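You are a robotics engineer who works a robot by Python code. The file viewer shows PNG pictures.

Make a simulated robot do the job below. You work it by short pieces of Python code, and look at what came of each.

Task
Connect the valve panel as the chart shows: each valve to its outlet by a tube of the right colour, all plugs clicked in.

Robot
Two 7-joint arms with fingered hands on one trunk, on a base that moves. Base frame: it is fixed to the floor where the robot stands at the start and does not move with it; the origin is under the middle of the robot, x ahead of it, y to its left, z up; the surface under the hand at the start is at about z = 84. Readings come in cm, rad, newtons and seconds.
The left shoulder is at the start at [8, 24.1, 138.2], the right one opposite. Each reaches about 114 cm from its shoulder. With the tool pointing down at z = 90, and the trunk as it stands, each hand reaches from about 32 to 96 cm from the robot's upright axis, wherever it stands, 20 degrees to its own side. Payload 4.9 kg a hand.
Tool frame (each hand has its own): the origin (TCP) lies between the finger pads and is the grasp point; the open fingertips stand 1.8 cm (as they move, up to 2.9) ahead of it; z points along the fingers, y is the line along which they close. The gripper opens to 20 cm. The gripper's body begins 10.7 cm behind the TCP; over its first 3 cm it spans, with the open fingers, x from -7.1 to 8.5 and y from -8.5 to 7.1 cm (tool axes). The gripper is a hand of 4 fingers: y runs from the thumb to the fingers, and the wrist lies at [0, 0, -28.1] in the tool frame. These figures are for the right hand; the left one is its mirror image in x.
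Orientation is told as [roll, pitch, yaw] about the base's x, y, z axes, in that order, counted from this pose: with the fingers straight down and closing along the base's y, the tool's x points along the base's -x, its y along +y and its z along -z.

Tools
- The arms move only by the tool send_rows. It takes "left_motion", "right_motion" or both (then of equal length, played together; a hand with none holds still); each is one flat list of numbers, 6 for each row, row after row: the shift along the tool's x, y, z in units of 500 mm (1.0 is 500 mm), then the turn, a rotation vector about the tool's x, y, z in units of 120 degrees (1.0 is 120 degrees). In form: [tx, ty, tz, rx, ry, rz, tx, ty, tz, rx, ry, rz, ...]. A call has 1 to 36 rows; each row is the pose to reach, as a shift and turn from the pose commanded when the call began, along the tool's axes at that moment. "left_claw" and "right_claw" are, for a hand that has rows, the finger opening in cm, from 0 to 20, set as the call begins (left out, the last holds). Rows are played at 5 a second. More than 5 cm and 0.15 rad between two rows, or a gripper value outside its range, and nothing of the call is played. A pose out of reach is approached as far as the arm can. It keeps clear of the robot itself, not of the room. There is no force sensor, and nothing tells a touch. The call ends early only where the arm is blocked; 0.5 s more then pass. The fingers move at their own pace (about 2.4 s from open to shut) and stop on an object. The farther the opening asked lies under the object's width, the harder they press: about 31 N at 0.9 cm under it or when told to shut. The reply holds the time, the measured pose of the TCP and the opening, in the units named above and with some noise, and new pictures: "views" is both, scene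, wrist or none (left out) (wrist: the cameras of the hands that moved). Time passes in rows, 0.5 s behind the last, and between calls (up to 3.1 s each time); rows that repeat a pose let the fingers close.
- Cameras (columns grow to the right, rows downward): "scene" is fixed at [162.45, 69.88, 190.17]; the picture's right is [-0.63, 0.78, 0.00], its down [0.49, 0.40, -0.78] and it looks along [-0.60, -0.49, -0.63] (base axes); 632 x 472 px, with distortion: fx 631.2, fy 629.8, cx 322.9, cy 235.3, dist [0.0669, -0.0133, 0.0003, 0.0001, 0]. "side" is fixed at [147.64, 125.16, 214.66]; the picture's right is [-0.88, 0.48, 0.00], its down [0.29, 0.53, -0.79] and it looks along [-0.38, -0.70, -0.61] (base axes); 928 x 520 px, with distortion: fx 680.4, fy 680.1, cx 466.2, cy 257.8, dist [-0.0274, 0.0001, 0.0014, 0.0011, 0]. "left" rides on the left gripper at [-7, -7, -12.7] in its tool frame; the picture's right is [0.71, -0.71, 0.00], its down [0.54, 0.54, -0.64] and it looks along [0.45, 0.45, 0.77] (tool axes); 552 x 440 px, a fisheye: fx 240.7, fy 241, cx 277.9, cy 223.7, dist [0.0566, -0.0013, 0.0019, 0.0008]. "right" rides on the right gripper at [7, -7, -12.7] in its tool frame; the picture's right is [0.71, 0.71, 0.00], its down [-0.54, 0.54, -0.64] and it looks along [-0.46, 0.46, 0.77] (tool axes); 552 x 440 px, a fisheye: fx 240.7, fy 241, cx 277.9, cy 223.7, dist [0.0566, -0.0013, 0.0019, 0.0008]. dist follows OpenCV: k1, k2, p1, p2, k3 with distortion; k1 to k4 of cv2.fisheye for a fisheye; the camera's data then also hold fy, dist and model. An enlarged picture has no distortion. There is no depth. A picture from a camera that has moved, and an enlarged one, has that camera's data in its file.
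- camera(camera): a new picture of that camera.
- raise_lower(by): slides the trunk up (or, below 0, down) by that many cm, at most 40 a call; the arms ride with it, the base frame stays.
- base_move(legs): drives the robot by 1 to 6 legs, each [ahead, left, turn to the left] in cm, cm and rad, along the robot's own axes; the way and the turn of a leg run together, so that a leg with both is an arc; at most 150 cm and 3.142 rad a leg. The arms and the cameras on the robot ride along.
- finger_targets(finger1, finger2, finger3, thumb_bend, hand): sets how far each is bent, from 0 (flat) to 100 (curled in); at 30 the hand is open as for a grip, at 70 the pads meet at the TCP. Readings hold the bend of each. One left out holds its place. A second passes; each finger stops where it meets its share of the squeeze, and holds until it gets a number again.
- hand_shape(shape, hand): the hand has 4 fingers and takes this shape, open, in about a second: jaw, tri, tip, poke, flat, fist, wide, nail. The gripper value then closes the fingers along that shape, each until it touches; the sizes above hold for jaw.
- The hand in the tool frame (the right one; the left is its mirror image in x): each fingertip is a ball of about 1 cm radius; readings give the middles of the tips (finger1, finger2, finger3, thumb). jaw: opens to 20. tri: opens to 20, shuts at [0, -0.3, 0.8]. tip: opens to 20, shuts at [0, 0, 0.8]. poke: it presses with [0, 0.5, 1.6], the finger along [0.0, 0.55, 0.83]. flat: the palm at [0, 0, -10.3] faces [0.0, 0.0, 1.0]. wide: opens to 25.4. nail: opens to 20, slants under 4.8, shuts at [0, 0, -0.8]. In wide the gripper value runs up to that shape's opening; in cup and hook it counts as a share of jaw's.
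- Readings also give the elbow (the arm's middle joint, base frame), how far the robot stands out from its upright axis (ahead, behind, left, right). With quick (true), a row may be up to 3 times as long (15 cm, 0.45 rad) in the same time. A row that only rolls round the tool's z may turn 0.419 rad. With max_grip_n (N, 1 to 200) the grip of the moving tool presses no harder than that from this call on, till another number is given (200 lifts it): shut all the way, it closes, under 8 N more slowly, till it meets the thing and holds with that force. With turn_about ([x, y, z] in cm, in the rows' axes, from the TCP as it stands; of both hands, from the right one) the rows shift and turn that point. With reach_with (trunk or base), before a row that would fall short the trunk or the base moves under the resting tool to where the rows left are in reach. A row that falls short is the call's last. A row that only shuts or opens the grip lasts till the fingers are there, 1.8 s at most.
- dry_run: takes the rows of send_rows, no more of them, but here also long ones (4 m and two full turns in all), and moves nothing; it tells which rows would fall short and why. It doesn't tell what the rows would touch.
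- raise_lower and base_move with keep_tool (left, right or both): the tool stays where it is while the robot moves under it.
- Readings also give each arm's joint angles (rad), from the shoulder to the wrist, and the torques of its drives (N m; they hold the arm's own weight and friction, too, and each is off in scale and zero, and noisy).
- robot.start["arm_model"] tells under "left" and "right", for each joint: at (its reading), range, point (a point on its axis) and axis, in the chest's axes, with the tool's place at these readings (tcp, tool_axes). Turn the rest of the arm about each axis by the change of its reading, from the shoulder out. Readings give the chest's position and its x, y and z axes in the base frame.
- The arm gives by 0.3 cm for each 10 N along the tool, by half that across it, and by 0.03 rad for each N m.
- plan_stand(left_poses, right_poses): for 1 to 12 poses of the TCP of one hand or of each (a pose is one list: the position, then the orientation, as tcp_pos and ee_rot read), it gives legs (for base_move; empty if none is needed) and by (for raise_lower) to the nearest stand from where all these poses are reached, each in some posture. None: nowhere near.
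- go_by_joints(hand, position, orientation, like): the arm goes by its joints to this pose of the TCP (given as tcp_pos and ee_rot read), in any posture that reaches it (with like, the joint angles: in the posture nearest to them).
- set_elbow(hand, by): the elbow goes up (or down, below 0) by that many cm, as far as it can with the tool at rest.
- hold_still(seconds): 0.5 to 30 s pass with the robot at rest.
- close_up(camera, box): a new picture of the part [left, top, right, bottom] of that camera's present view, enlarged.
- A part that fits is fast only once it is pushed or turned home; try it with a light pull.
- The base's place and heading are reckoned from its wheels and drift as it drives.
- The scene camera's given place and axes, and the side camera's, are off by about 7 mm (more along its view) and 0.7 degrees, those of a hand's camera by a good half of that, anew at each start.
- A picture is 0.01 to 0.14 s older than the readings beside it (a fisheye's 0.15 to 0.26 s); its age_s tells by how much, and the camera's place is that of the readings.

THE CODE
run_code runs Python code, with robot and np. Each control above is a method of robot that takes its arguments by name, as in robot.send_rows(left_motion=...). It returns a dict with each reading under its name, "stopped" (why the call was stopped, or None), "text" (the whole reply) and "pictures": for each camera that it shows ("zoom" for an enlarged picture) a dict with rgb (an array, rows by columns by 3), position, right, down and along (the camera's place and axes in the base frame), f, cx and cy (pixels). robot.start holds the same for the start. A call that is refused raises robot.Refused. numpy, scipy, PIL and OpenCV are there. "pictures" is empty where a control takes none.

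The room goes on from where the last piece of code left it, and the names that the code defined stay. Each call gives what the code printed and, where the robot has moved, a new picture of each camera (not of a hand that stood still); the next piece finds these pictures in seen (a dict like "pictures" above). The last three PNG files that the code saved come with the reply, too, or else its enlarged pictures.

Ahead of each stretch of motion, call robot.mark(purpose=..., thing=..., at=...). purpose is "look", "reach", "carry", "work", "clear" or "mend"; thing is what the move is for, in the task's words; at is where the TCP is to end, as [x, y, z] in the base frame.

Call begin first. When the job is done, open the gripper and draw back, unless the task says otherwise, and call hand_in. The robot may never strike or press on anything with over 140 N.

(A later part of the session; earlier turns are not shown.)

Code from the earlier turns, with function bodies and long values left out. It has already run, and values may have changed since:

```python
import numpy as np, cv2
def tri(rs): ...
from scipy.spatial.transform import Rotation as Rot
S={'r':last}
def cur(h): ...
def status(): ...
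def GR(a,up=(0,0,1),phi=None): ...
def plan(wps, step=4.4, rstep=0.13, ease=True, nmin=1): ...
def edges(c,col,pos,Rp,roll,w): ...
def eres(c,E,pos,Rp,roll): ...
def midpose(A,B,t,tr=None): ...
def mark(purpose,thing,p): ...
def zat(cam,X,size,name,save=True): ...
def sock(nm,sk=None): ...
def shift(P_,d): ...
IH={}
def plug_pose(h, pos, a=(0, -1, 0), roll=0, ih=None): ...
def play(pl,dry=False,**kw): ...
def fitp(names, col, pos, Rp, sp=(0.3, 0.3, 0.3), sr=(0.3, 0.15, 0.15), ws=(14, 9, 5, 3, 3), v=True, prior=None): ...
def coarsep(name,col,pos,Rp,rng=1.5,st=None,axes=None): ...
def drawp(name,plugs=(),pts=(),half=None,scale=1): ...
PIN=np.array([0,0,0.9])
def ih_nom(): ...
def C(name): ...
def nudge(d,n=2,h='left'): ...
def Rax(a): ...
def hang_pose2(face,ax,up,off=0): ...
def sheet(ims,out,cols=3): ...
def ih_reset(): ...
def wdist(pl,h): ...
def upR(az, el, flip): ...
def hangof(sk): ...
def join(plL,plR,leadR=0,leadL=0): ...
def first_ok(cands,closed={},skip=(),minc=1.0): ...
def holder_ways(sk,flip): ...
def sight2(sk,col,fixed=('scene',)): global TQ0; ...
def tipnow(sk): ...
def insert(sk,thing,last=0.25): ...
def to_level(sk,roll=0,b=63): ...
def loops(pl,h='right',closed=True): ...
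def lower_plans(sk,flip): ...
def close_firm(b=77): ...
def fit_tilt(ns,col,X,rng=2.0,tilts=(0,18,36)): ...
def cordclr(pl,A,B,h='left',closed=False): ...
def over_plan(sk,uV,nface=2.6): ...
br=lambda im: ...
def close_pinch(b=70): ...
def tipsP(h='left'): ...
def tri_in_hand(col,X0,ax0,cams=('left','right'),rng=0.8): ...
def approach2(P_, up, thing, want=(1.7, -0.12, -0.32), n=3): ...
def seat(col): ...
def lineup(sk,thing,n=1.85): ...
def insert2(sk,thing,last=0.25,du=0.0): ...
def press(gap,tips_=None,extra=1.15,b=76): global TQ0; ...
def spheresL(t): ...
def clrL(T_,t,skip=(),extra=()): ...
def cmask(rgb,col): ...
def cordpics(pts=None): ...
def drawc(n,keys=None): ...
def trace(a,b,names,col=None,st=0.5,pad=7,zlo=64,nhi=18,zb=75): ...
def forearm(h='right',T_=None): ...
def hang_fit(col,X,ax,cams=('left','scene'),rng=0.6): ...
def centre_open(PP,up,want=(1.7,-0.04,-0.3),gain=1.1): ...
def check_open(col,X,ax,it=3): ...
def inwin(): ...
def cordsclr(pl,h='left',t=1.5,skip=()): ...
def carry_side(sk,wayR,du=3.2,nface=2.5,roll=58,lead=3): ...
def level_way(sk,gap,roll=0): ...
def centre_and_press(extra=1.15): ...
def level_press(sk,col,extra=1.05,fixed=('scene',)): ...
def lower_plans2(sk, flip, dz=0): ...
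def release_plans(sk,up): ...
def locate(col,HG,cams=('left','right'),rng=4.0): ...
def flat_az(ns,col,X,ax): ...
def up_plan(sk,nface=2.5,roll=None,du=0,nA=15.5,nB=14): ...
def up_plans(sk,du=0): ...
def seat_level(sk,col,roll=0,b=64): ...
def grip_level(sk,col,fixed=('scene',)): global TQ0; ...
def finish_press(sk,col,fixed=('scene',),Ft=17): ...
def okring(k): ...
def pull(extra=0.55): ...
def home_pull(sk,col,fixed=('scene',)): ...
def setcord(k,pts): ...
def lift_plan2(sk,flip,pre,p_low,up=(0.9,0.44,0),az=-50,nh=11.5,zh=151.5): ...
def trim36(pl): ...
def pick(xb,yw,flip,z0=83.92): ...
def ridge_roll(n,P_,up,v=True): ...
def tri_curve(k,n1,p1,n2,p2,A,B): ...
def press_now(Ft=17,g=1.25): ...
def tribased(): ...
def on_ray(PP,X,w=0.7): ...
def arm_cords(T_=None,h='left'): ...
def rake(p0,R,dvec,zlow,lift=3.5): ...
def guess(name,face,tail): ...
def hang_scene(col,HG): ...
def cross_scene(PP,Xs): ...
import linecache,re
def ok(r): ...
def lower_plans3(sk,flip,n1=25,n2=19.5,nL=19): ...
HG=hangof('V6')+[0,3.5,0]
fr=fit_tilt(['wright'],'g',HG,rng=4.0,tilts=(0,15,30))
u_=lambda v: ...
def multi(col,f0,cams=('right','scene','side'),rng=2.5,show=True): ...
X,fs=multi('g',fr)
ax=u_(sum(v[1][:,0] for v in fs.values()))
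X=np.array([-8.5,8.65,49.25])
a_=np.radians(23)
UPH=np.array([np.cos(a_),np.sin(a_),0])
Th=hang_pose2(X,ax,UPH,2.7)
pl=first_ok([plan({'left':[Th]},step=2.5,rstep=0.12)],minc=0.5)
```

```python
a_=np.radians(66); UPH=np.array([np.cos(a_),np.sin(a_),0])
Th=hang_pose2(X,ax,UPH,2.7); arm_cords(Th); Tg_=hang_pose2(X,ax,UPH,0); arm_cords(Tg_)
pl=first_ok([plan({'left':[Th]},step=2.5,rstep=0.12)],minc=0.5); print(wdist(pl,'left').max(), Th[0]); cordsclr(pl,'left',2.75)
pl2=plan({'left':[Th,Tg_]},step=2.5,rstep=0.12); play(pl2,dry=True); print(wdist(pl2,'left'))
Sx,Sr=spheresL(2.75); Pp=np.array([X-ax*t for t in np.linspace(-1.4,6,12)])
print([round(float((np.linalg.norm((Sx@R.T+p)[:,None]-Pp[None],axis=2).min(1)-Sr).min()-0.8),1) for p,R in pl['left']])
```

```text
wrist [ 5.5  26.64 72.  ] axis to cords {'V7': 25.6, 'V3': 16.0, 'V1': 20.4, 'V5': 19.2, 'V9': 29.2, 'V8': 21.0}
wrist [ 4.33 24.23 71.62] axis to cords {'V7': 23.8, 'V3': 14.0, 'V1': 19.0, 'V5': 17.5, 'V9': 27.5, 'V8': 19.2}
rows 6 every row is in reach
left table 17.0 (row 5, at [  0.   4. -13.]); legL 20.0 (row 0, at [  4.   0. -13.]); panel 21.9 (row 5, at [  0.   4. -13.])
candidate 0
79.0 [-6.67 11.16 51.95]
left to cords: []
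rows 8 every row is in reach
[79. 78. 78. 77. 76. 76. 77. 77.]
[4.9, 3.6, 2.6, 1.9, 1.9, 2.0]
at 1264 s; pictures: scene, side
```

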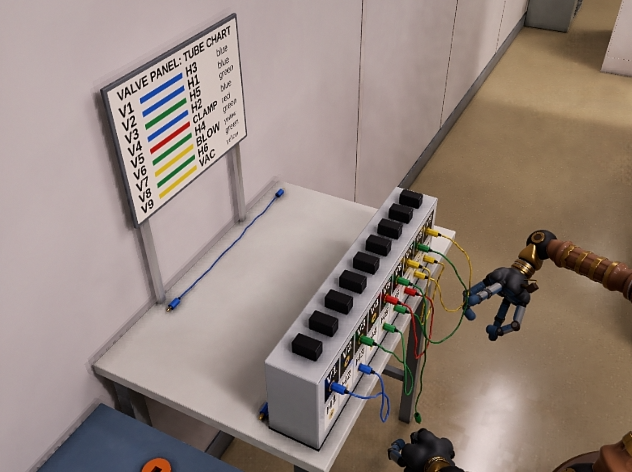

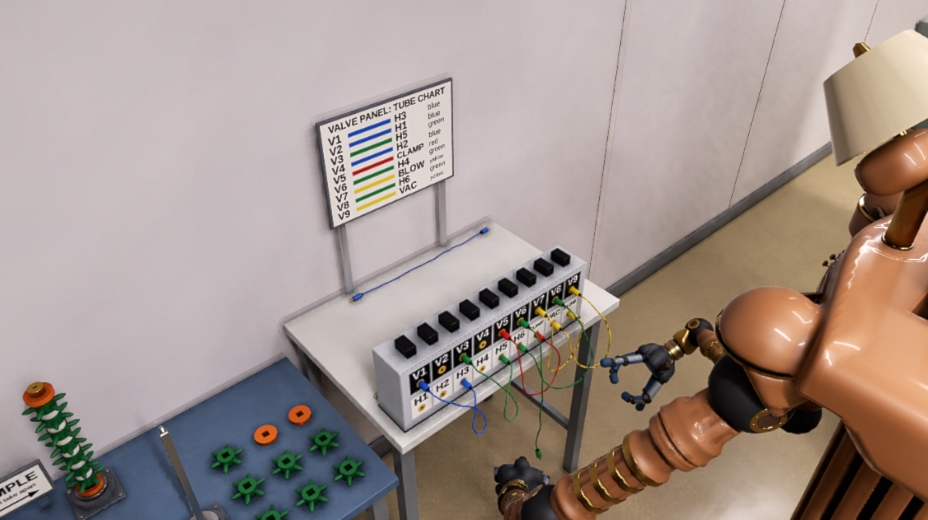

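```python
UPH=Rot.from_rotvec(-ax*np.radians(44)).apply(np.array([0.925,0.385,-0.045])); print(UPH)
Th=hang_pose2(X,ax,UPH,2.6)
pl=first_ok([plan({'left':[Th]},step=2.5,rstep=0.12)],minc=0.5)
if pl: mark('reach','green tube',Th[0]); play(pl); status()
```

```text
[0.42 0.9  0.16]
rows 7 every row is in reach
left table 17.0 (row 6, at [  0.   4. -13.]); legL 19.9 (row 0, at [  4.   0. -13.]); panel 21.8 (row 6, at [  0.   4. -13.])
candidate 0
t 1265.5 base [-13.13  72.26] -90.0 chest z 137.54
left tcp [-6.96 10.8  52.03] err [-0.18 -0.29  0.08] [ 0.05  0.06 -0.04] elbow [26.14 52.62 96.68] q [ 1.11  0.47 -2.06  1.21  0.22 -0.27  0.66] bend [63.0, 100.0, 63.0, 93.0]
right tcp [-32.45  16.12  65.84] err [-0.06  0.12 -0.21] [-0.39 -0.07 -0.08] elbow [-35.71  60.63  92.62] q [ 1.54 -0.07 -1.03  1.41  0.95 -1.56 -0.23] bend [0.0, 67.0, 0.0, 57.0]
at 1266 s; pictures: scene, left, side
```

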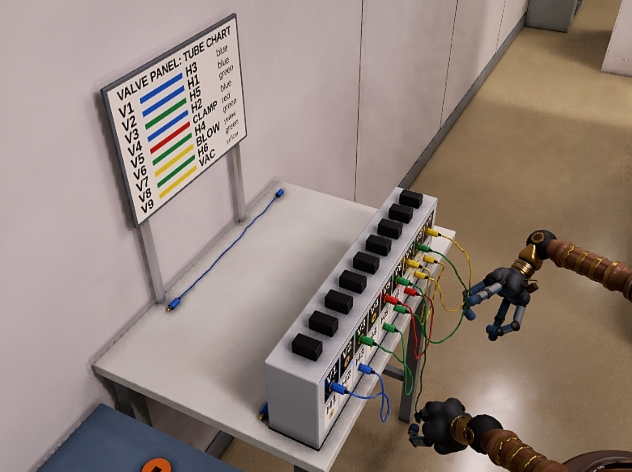

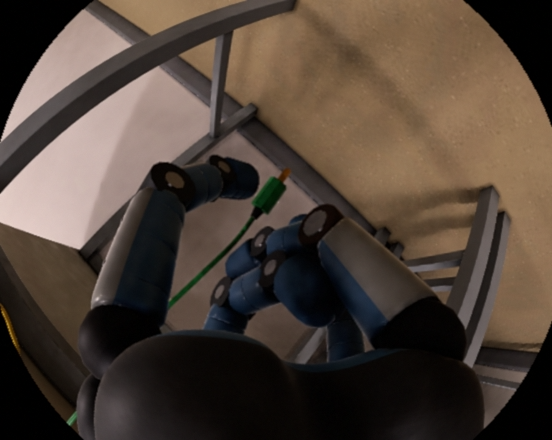

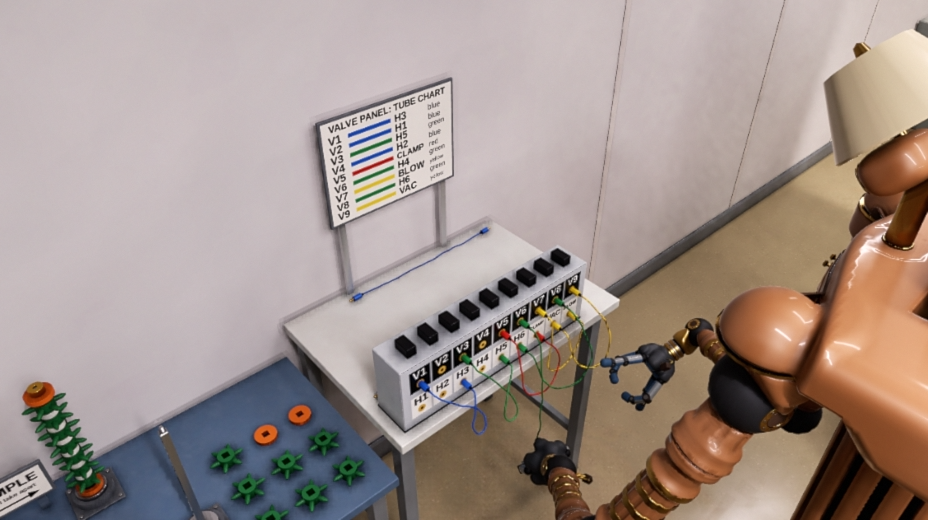

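```python
PP=check_open('g',X,ax); tribased()
print(ridge_roll('wleft',PP,UPH))
zat('right',X,92,'wright',0); p_,_=coarsep('wright','g',X,PP[1],rng=1.5); fr=fitp(['wright'],'g',p_,PP[1],sp=(.3,.3,.3),sr=(.3,.1,.1),ws=(7,4,3,3),v=False)
X2,e=tri([(C('wleft')['position'],u_(PP[0]-C('wleft')['position'])),(C('wright')['position'],u_(fr[0]-C('wright')['position']))]); print('L/R tri',X2,e,'left only',PP[0],PP[1][:,0])
zat('scene',X,70,'wscene',0); sheet([br(drawp('wright',[fr],half=236)),br(drawp('wscene',[(X,PP[1])],half=236))],'b',2)
```

```text
left face from pinch (ax,left,up) [ 2.08 -0.29 -2.15] axis left/up deg [-1.9  0.9]
[-8.29  8.73 49.01] flats off by 7 [(171, 0.0), (171, 0.04), (171, 0.02)]
tri-based [ 1.86 -0.07 -2.28]
ridges [-1.05, -0.95, -0.79, -0.57, 0.04, 0.64, 0.8] sides [-0.79  0.8 ]
flats off by [(5, np.float64(0.224)), (4, np.float64(0.224)), (3, np.float64(0.224)), (2, np.float64(0.224))] flat az 60
(np.float64(5.0), array([0.49, 0.86, 0.14]))
L/R tri [-8.32  9.01 49.06] [0.10309941342493653, 0.10309941342492233] left only [-8.29  8.73 49.01] [-0.12  0.23 -0.97]
at 1266 s; pictures: a.png, b.png
```

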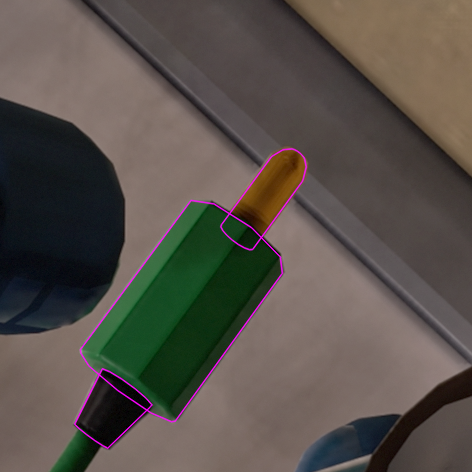

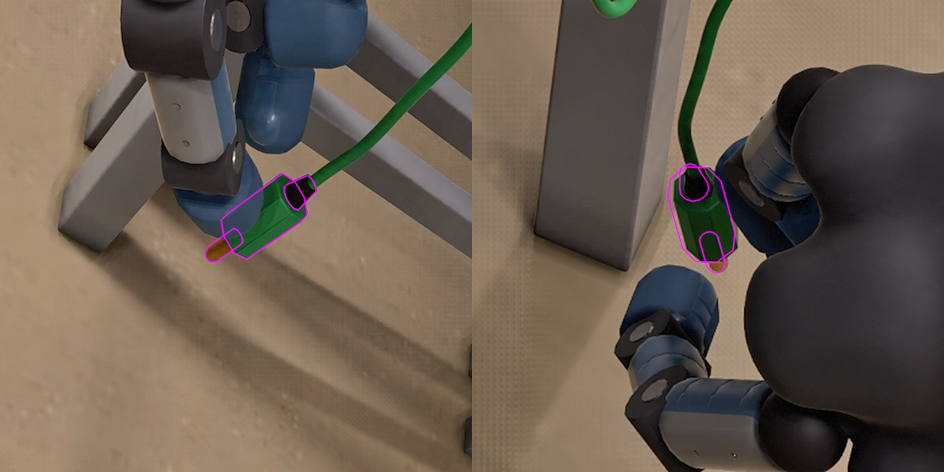

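```python
UPH=u_(np.array([0.48,0.865,0.145])); P2=on_ray(PP,X2,0.6); print(P2[0])
approach2(P2,UPH,'green tube',want=(1.65,0.0,-0.27))
```

```text
[-8.28  8.87 49.08]
rows 3 every row is in reach
left table 16.4 (row 2, at [  0.   4. -13.]); panel 21.3 (row 2, at [  0.   4. -13.]); H5 22.1 (row 2, at [  0.   0. -28.])
candidate 0
t 1267.3 base [-13.13  72.26] -90.0 chest z 137.55
left tcp [-7.38  9.3  51.31] err [-0.01 -0.2   0.02] [-0.2   0.16  0.13] elbow [25.94 49.24 98.  ] q [ 0.95  0.53 -2.02  1.13  0.29 -0.2   0.65] bend [63.0, 100.0, 63.0, 93.0]
right tcp [-32.45  16.12  65.84] err [-0.06  0.12 -0.21] [-0.39 -0.07 -0.08] elbow [-35.87  60.36  92.63] q [ 1.54 -0.07 -1.03  1.42  0.94 -1.56 -0.23] bend [0.0, 67.0, 0.0, 57.0]
at 1267 s; pictures: scene, left, side
```

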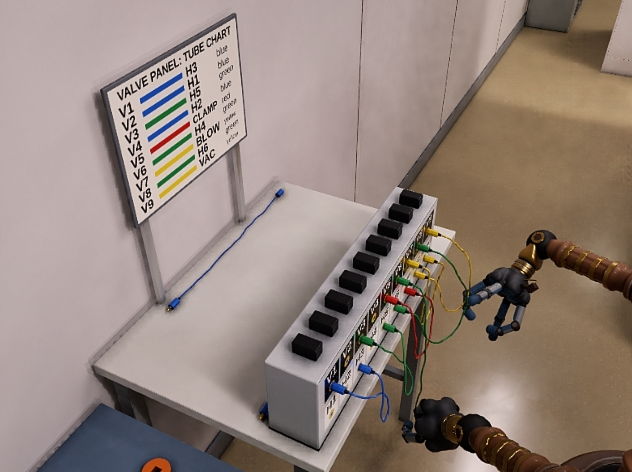

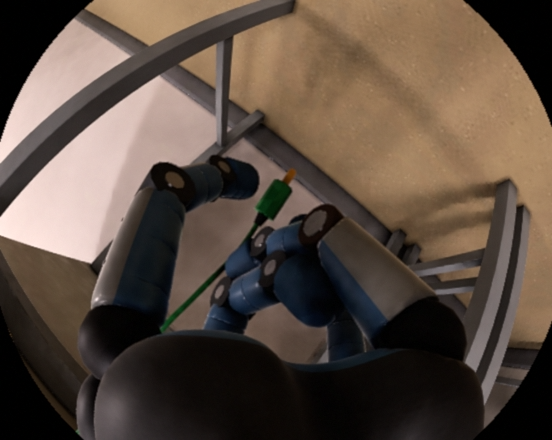

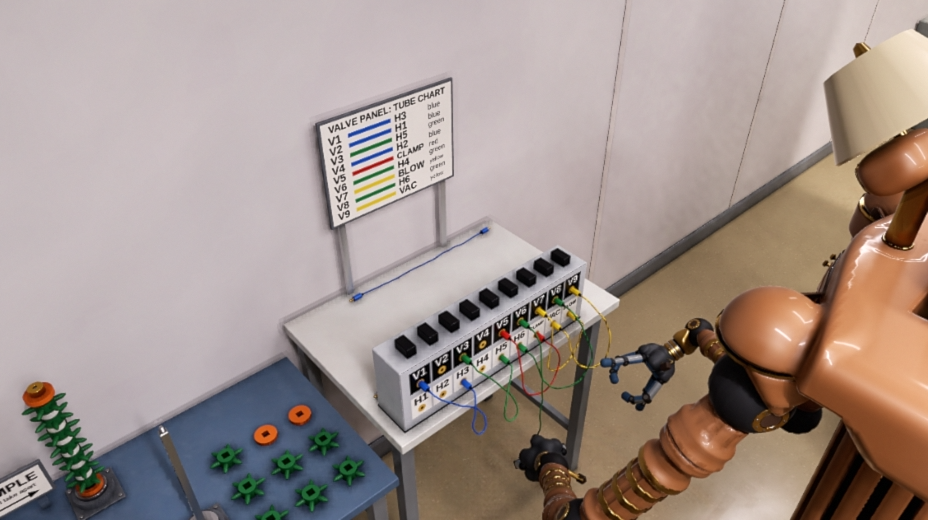

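```python
X=P2[0]; PP=check_open('g',X,PP[1][:,0]); tribased(); print(np.array(S['r']['left_fingertips'])[[0,2]])
zat('scene',X,70,'wscene',0); zat('right',X,92,'wright',0); sheet([br(drawp('wright',[PP],half=236)),br(drawp('wscene',[PP],half=236))],'b',2)
```

```text
left face from pinch (ax,left,up) [ 1.47  0.02 -0.53] axis left/up deg [-0.1  0.2]
[-8.23  8.7  49.18] flats off by -7 [(183, 0.01), (186, 0.0), (183, 0.0)]
tri-based [ 1.6   0.13 -0.41]
[[-2.71 -0.03  0.8 ]
 [ 2.85  0.04  0.77]]
at 1267 s; pictures: a.png, b.png
```

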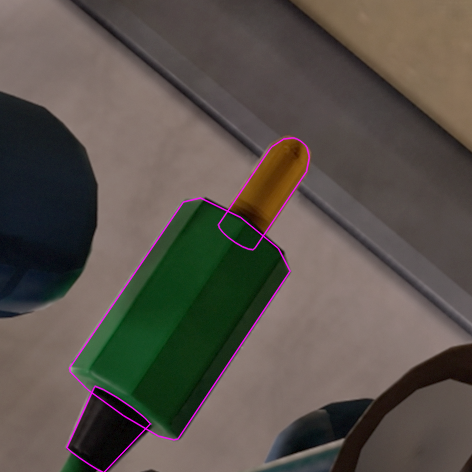

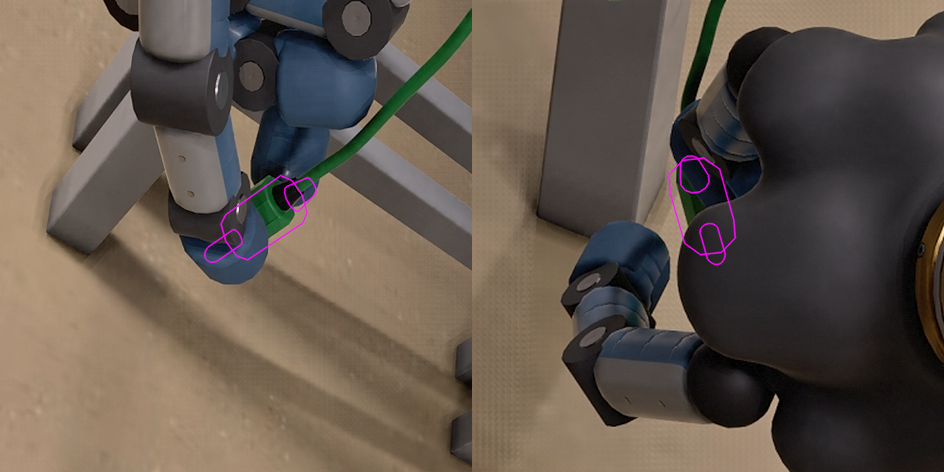

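```python
nudge(-UPH*0.24-PP[1][:,0]*0.1,1)
```

```text
at 1268 s; pictures: scene, side
```

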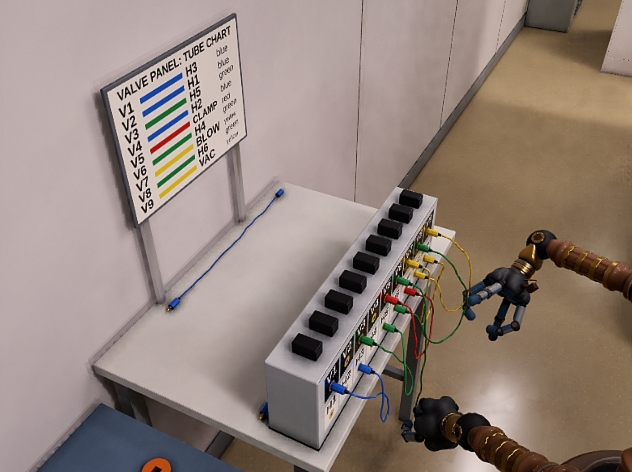

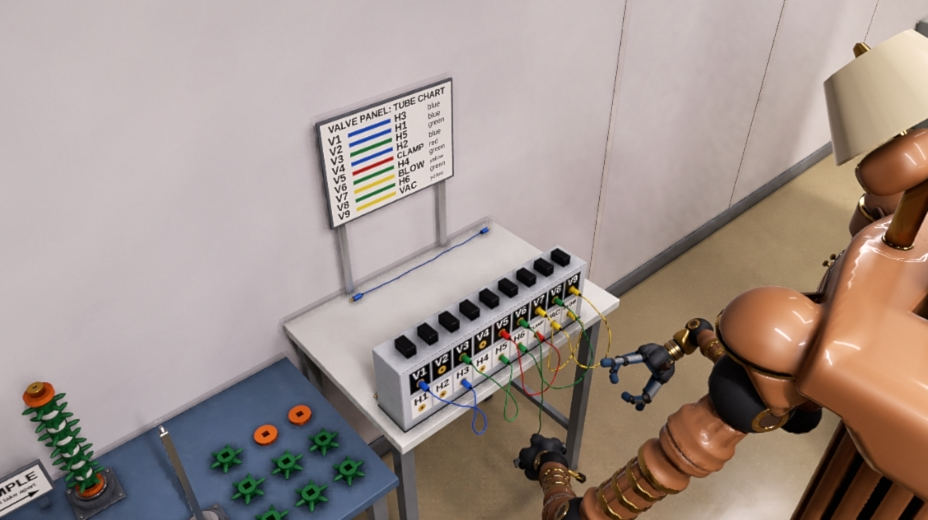

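```python
PP=check_open('g',PP[0],PP[1][:,0]); rel=ih_nom()['R'].T@(IH['left']['p']-PIN); print(rel)
if -0.42<rel[2]<-0.15 and 1.35<rel[0]<1.85: print(close_pinch(72))
```

```text
left face from pinch (ax,left,up) [ 1.76  0.06 -0.26] axis left/up deg [-0.1  0.2]
[-8.34  8.73 49.06] flats off by -8 [(187, 0.0), (188, 0.0), (188, 0.0)]
[ 1.76  0.06 -0.26]
bend [67.0, 100.0, 67.0, 93.0] spacing 2.99 [-1.48 -0.01  1.06  1.51 -0.01  1.12]
True
at 1269 s; pictures: scene, side, a.png
```

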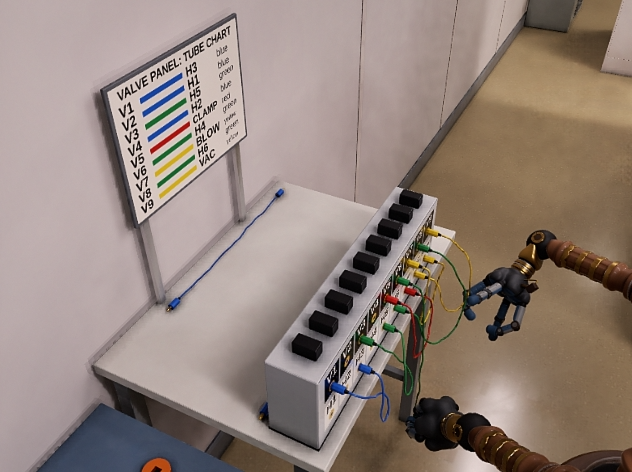

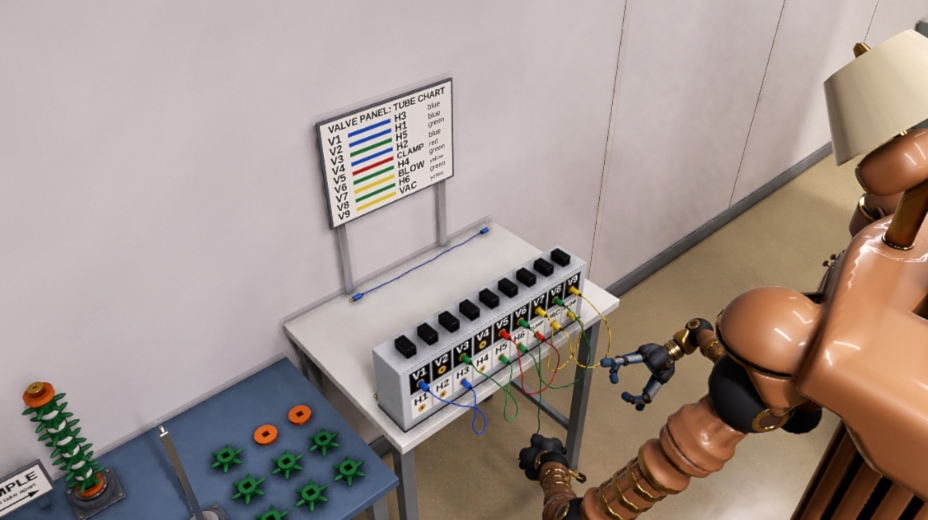

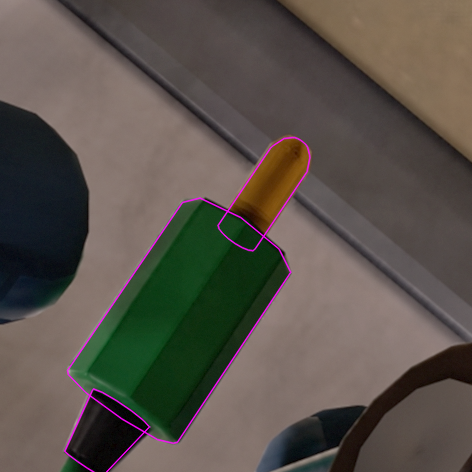

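```python
seat('g'); ih_reset(); ROLL=0; AXS=np.array([0,-1.,0])
def up_above(sk,dz=4.2,du=-0.4,nface=2.5,roll=0,nA=16,nB=14.5,uA=None):
    Tg=cur('left'); Tp=plug_pose('left',sock(sk)+[0,nface,0],roll=roll); Mid=(np.zeros(3),GR([0,-0.6,-0.8],(1,0.15,0)))
    A=(np.array([0.5*Tg[0][0]+0.5*Tp[0][0] if uA is None else uA,nA,68.]),midpose(Tg,Mid,0.8)[1]); B=(np.array([Tp[0][0]+1,nB,Tp[0][2]]),midpose(Mid,Tp,0.85)[1])
    p1=plan({'left':[A,B,shift(Tp,[du,3.5,dz+0.2]),shift(Tp,[du,0.5,dz])]},rstep=0.14)['left']
    return p1+[shift(Tp,[du*0.7,0.1,dz*0.7]),shift(Tp,[du*0.3,0,dz*0.35]),shift(Tp,[0,0,dz*0.1]),Tp]
plL=up_above('H4'); p0=cur('right')[0]; u=sock('H4')[0]
P2_,R2_=np.array((-30,19,100.)),upR(-22,28,True)
plR=plan({'right':[(np.array([-32,22,80.]),midpose(cur('right'),(0,R2_),0.4)[1]),(P2_,R2_)]},step=3.5)['right']
pl=first_ok([join(plL,plR,leadR=2)],{'left':True},minc=0.0); cordsclr(pl,'left',1.5); cordsclr(pl,'right'); print(wdist(pl,'left').round())
for T_ in pl['left'][-8:]: print(T_[0].round(1),clrL(T_,1.5))
```

```text
left face from pinch (ax,left,up) [ 1.98 -0.29 -0.53] axis left/up deg [-2.7 -0.1]
edges 138
by tips left face from pinch (ax,left,up) [1.76 0.02 0.14] axis left/up deg [-2.7 -0.1]
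rel to tips [1.64 0.03 0.28] roll 6.0 spacing 2.99
rows 31 every row is in reach
left H3 1.9 (row 30, at [-3.5  0.  -1.2]); H5 1.9 (row 30, at [ 3.5  0.  -1.2]); V5 2.3 (row 26, at [ 3.5  0.  -1.2])
right table 10.3 (row 0, at [14.6  0.  -1. ]); legR 11.0 (row 0, at [ 0.   6.3 -4.6]); H9 12.3 (row 0, at [14.6  0.  -1. ])
hands 22.7 (row 0)
candidate 0
left to cords: ['V3 [(27, -0.3), (28, -0.5), (29, -0.0), (30, 0.3)] at [-3.5  0.  -1.2]', 'V1 [] at [-3.5  0.  -1.2]', 'V5 [(26, 1.6), (27, 1.4), (28, 1.3), (29, 1.2), (30, 1.1)] at [ 4.8  0.  -4.5]']
right to cords: ['V9 [] at [12.6  0.  -1. ]']
[77. 77. 77. 75. 73. 72. 71. 69. 68. 66. 65. 63. 61. 59. 57. 55. 53. 51. 49. 48. 46. 44. 43. 42. 42. 45. 47. 48. 48. 49. 49.]
[ 7.1 13.6 91.4] V3 8.2 [0.0, -4.5, -5.0] | H3 8.8 [-1.5, 0.0, 0.9] | H5 9.3 [1.5, 0.0, 0.9]
[ 6.3 11.  93.6] V5 7.0 [3.5, 0.0, -1.2] | V3 7.3 [-3.5, 0.0, -1.2] | H3 7.5 [-1.5, 0.0, 0.9]
[ 6.   6.9 94.3] V5 3.3 [3.5, 0.0, -1.2] | V3 3.8 [-3.5, 0.0, -1.2] | panel 5.1 [0.0, -4.5, -5.0]
[ 6.   5.6 94.1] V5 2.4 [4.2, 0.0, -2.9] | V3 2.9 [-4.2, 0.0, -2.9] | panel 3.8 [0.0, -4.5, -5.0]
[ 6.1  5.2 92.9] V5 2.6 [4.8, 0.0, -4.5] | V3 2.8 [-4.8, 0.0, -4.5] | panel 3.4 [0.0, -4.5, -5.0]
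[ 6.3  5.1 91.4] H5 3.1 [3.5, 0.0, -1.2] | H3 3.2 [-3.5, 0.0, -1.2] | V5 3.2 [4.8, 0.0, -4.5]
[ 6.4  5.1 90.4] H3 2.5 [-3.5, 0.0, -1.2] | H5 2.5 [3.5, 0.0, -1.2] | panel 3.3 [0.0, -4.5, -5.0]
[ 6.4  5.1 89.9] H3 2.3 [-3.5, 0.0, -1.2] | H5 2.3 [3.5, 0.0, -1.2] | panel 3.3 [0.0, -4.5, -5.0]
at 1269 s; pictures: scene, side, a.png
```

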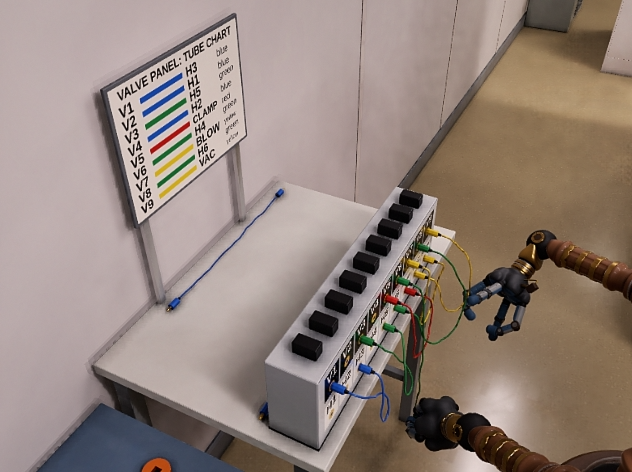

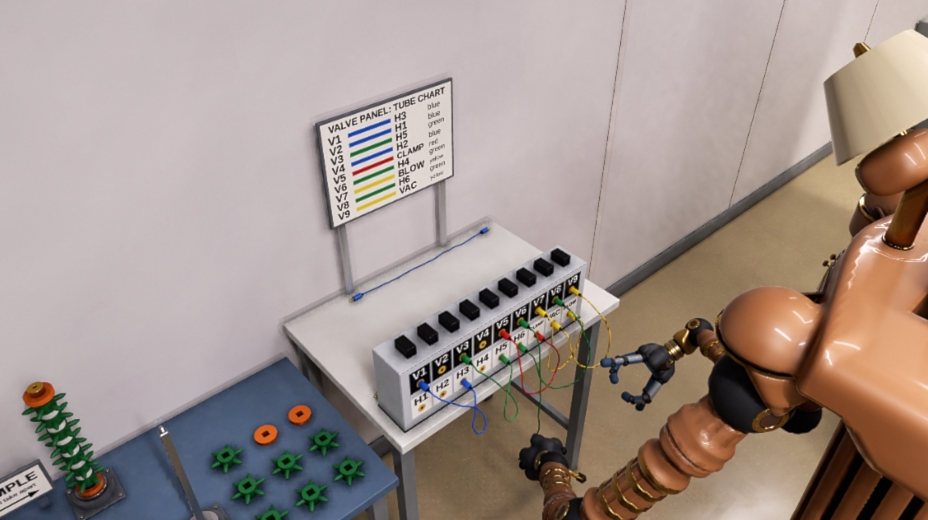

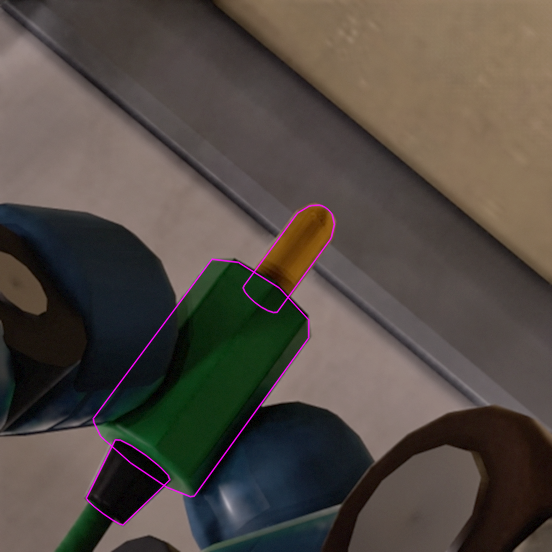

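```python
mark('carry','green tube',pl['left'][-1][0]); play(pl,right_claw=2.8); status()
```

```text
t 1276.0 base [-13.14  72.26] -90.0 chest z 137.42
left tcp [ 6.58  4.97 89.94] err [ 0.19 -0.1   0.  ] [-0.3   0.23 -0.03] elbow [ 38.    28.13 138.42] q [ 0.71  1.65 -2.31  2.15  0.37 -1.05 -1.14] bend [67.0, 100.0, 67.0, 92.0]
right tcp [-30.12  19.16  99.89] err [-0.12  0.16 -0.11] [0.07 0.17 0.28] elbow [-36.71  60.86  92.53] q [ 1.28 -0.05 -0.83  2.22  1.16 -1.92  0.53] bend [0.0, 71.0, 0.0, 60.0]
at 1276 s; pictures: scene, right, left, side
```

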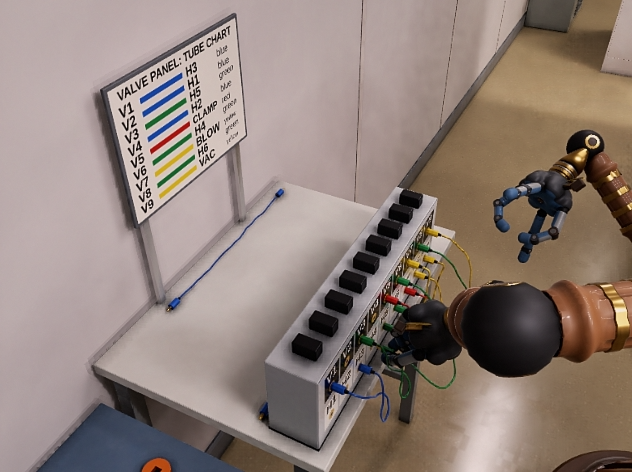

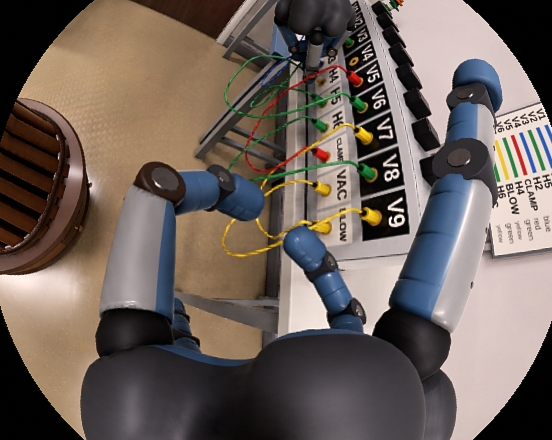

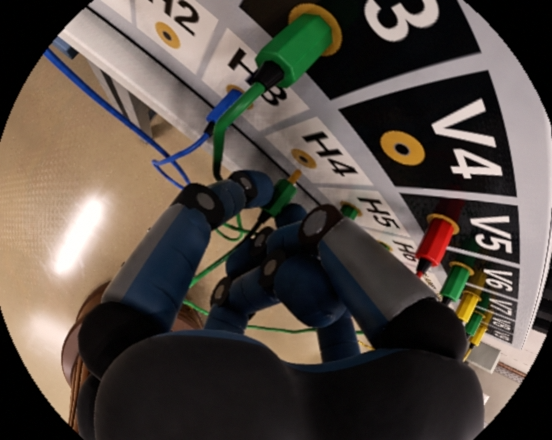

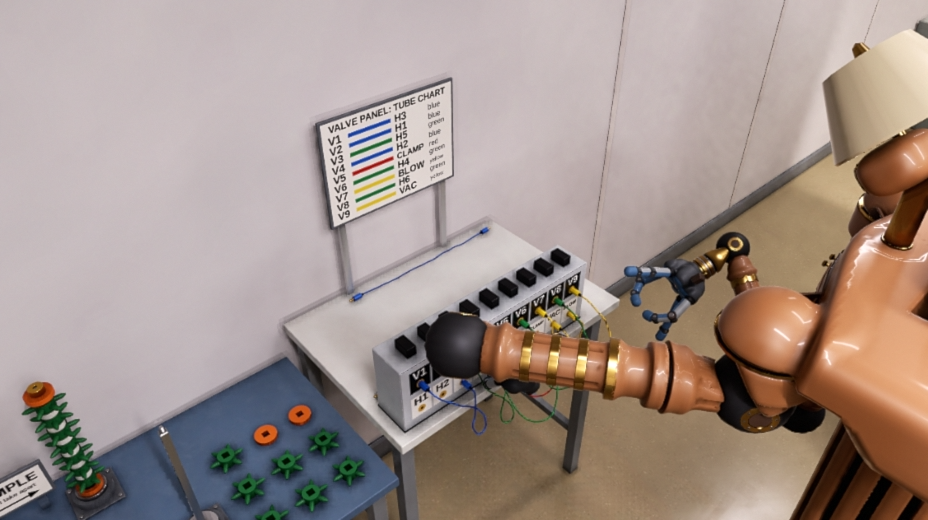

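```python
sight2('H4','g',('scene',))
zat('scene',sock('H4')+[0,5,0],130,'q3',0); zat('side',sock('H4')+[0,5,0],150,'q4',0); zat('right',sock('H4')+[0,5,0],150,'q5',0)
sheet([br(drawp(n_,[],[])) for n_ in ('q3','q4','q5')],'b',3)
```

```text
left [('H4', 60), ('V3', 42), ('V4', 59), ('V5', 30), ('H2', 52)] shift [-0.3  -0.2   0.11] rot [ 0.19  0.16 -0.31] res 1.8
scene [('V3', 44), ('H3', 38)] shift [-0.01 -0.01  0.01] rot [ 0. -0. -0.] res 0.1
left face from pinch (ax,left,up) [ 1.83 -0.04 -0.24] axis left/up deg [-3.4  0.3]
edges [np.int64(118), np.int64(67)]
tip - socket (u,n,z) [-0.28  0.89  0.  ] face [-0.21  2.33 -0.01] axis err deg (u,z) [-3.   0.4]
tips [-1.48 -0.01  1.06  1.55  0.11  1.06] left by tips -0.04
off [-0.37 -0.24  0.05]
at 1277 s; pictures: a.png, b.png
```

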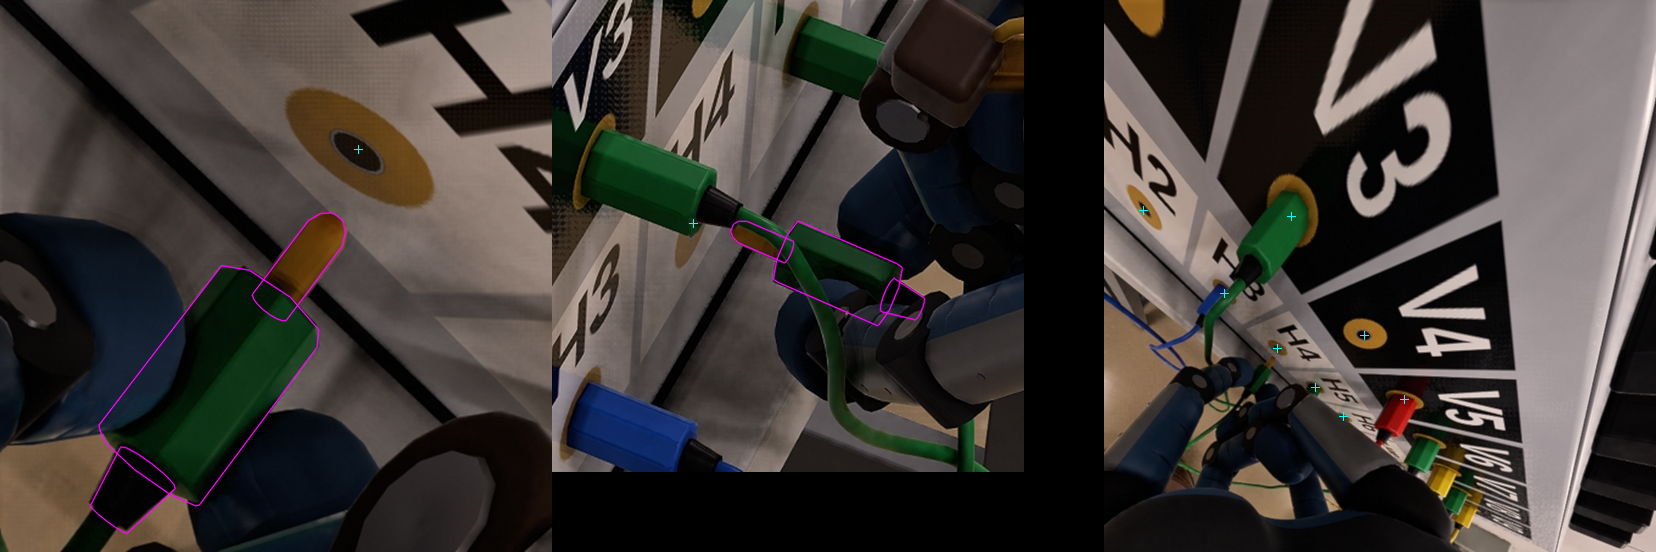

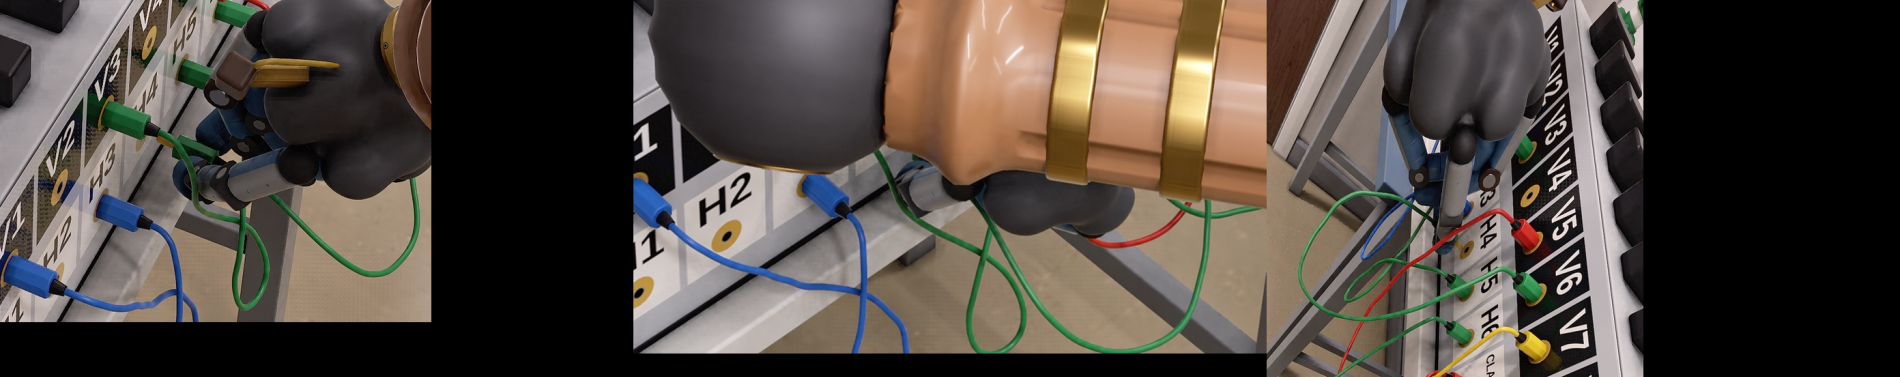

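```python
lineup('H4','green tube',n=1.9)
```

```text
Traceback (most recent call last):
  File "code571", line 1, in <module>
    lineup('H4','green tube',n=1.9)
    ~~~~~~^^^^^^^^^^^^^^^^^^^^^^^^^
  File "code295", line 3, in lineup
    play({'left':line(sk,[max(n,0.5*(n0+n)),n])}); print('tip now',tipnow(sk))
                 ~~~~^^^^^^^^^^^^^^^^^^^^^^^^^^
  File "code76", line 10, in line
    def line(sk,ns): return [rel('left',at_sock(sk,n)) for n in ns]
                             ~~~^^^^^^^^^^^^^^^^^^^^^^
TypeError: 'numpy.ndarray' object is not callable
at 1277 s; pictures: none, as the robot has not moved
```

```python
sight2('H4','g',('scene',))
```

```text
left [('H4', 60), ('V3', 42), ('V4', 59), ('V5', 28), ('H2', 54)] shift [-0.3  -0.2   0.11] rot [ 0.19  0.16 -0.34] res 1.8
scene [('V3', 44), ('H3', 39)] shift [-0.01 -0.01  0.01] rot [ 0. -0. -0.] res 0.1
left face from pinch (ax,left,up) [ 1.83 -0.04 -0.25] axis left/up deg [-3.3  0.4]
edges [np.int64(121), np.int64(66)]
tip - socket (u,n,z) [-0.28  0.89  0.01] face [-0.21  2.33 -0.01] axis err deg (u,z) [-2.8  0.6]
tips [-1.48 -0.01  1.06  1.55  0.11  1.06] left by tips -0.04
off [-0.37 -0.24  0.05]
at 1277 s; pictures: a.png
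```

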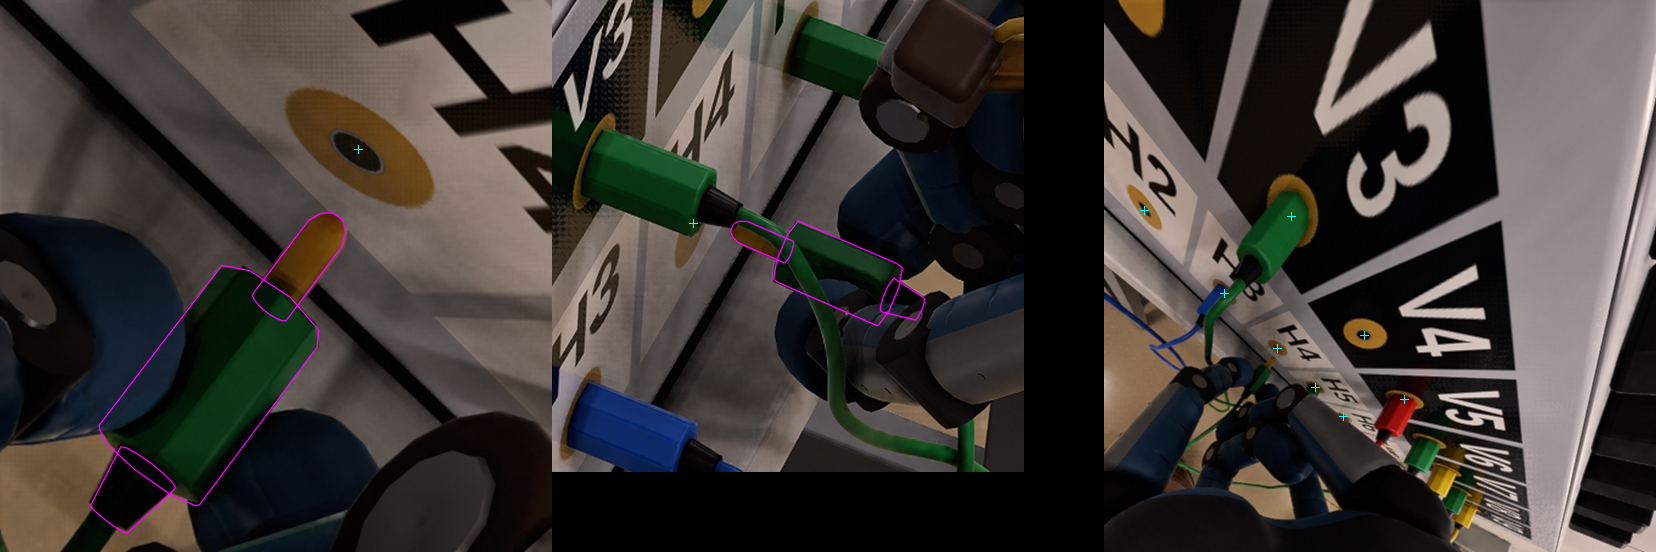

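```python
import ast
def defs_latest():
    D_={}
    for key_ in sorted([k for k in linecache.cache if re.fullmatch(r'code\d+',k)],key=lambda k:int(k[4:])):
        src_=''.join(linecache.cache[key_][2])
        try: tr_=ast.parse(src_)
        except Exception: continue
        for nd in tr_.body:
            if isinstance(nd,ast.FunctionDef): D_[nd.name]=(key_,ast.get_source_segment(src_,nd))
    return D_
D_=defs_latest(); bad_=[k for k in D_ if not callable(globals().get(k))]; print(bad_)
for k in bad_: print(D_[k][0],D_[k][1][:600],'\n')
```

```text
['P', 'W', 'rel']
code7 def P(X): X=np.array(X)-O; return np.array([X@U,X@N,X[2]]) 

code7 def W(p): return O+p[0]*U+p[1]*N+p[2]*UP 

code72 def rel(h,Tdes):
    # command that moves the tool from its true pose to Tdes
    pc,Rc_=cur(h); pt,Rt=S['Tt']; dR=Tdes[1]@Rt.T; return pc+(Tdes[0]-pt),dR@Rc_
at 1277 s; pictures: none, as the robot has not moved
```

```python
exec(D_['rel'][1]); FUNCS={k:globals()[k] for k in D_ if callable(globals().get(k))}
lineup('H4','green tube',n=1.9)
```

```text
tip now [-0.1   0.36  0.01]
at 1278 s; pictures: scene, left, side
```

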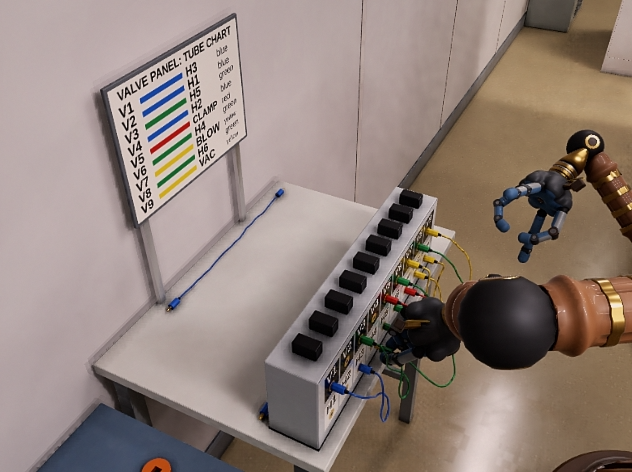

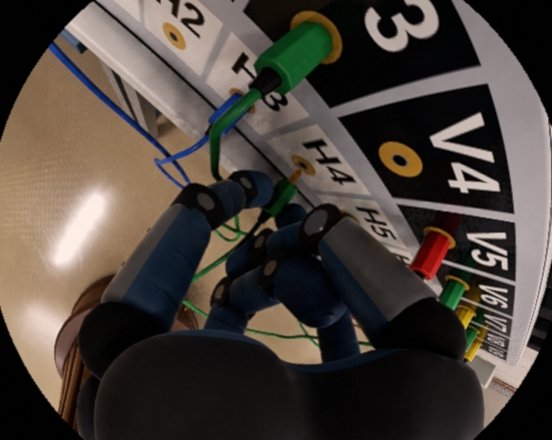

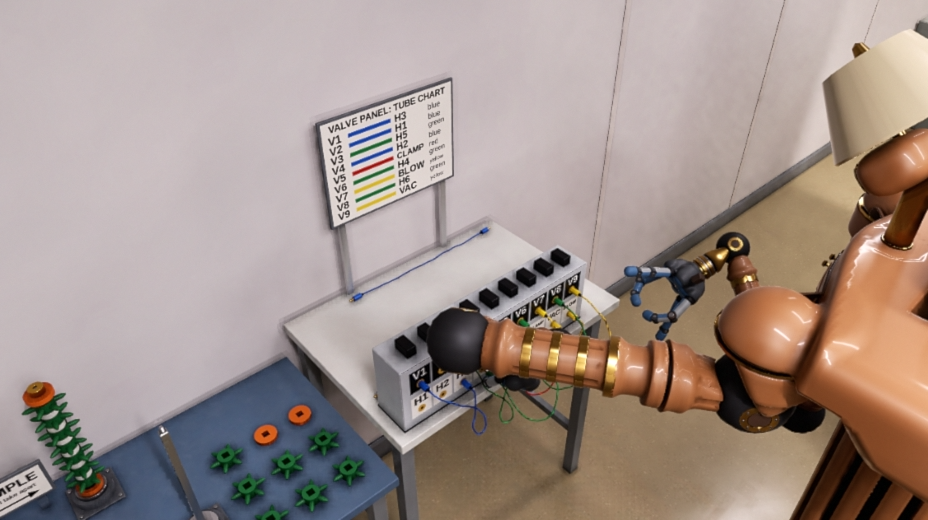

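```python
sight2('H4','g',('scene',))
```

```text
left [('H4', 56), ('V3', 43), ('V4', 60), ('V5', 30), ('H2', 52)] shift [-0.24 -0.14  0.17] rot [ 0.16  0.12 -0.36] res 2.0
scene [('V3', 44), ('H3', 41)] shift [-0.02 -0.01  0.02] rot [ 0. -0. -0.] res 0.3
left face from pinch (ax,left,up) [ 1.85 -0.05 -0.27] axis left/up deg [-3.4  0.2]
edges [np.int64(121), np.int64(67)]
tip - socket (u,n,z) [-0.03  0.48  0.01] face [-0.03  1.92  0.02] axis err deg (u,z) [-0.  -0.4]
tips [-1.48 -0.01  1.06  1.55  0.11  1.06] left by tips -0.04
off [-0.28 -0.1   0.06]
at 1278 s; pictures: a.png
```

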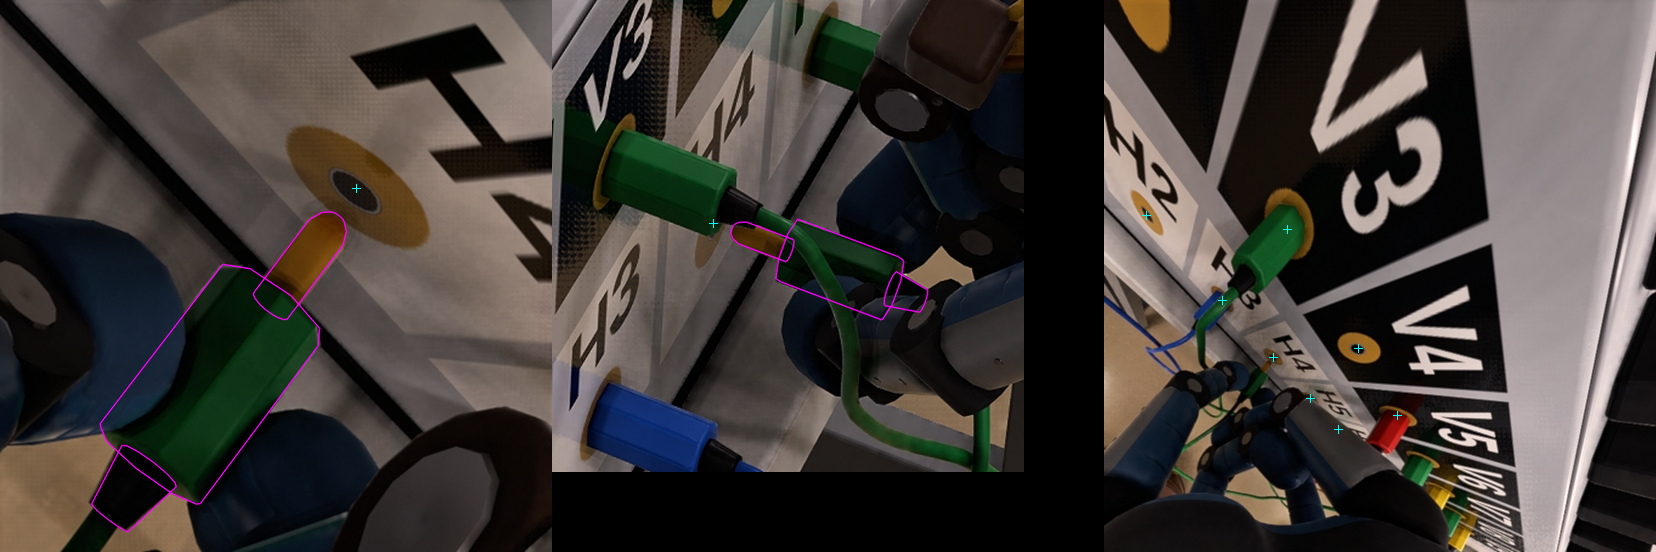

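```python
print(clrL(shift(cur('left'),[0,-1.7,0.25]),1.5)); print(insert2('H4','green tube'))
```

```text
panel 1.1 [0.0, -4.5, -5.0] | H5 1.7 [3.5, 0.0, -1.2] | H3 1.8 [-3.5, 0.0, -1.2]
start err [-0.05 -0.03  0.01] F on plug [-0. -1.  2.] tips [-1.49  0.06  1.1   1.55  0.11  1.06]
tip [-0.12 -0.23  0.02] fingers moved [-0.01  0.07  0.04  0.    0.    0.  ]
in err [-0.01  0.17  0.02] F on plug [-0. -4.  3.] tips [-1.47  0.27  1.12  1.63  0.26  1.1 ]
tip [-0.09 -0.82  0.24]
True
at 1280 s; pictures: scene, left, side
```

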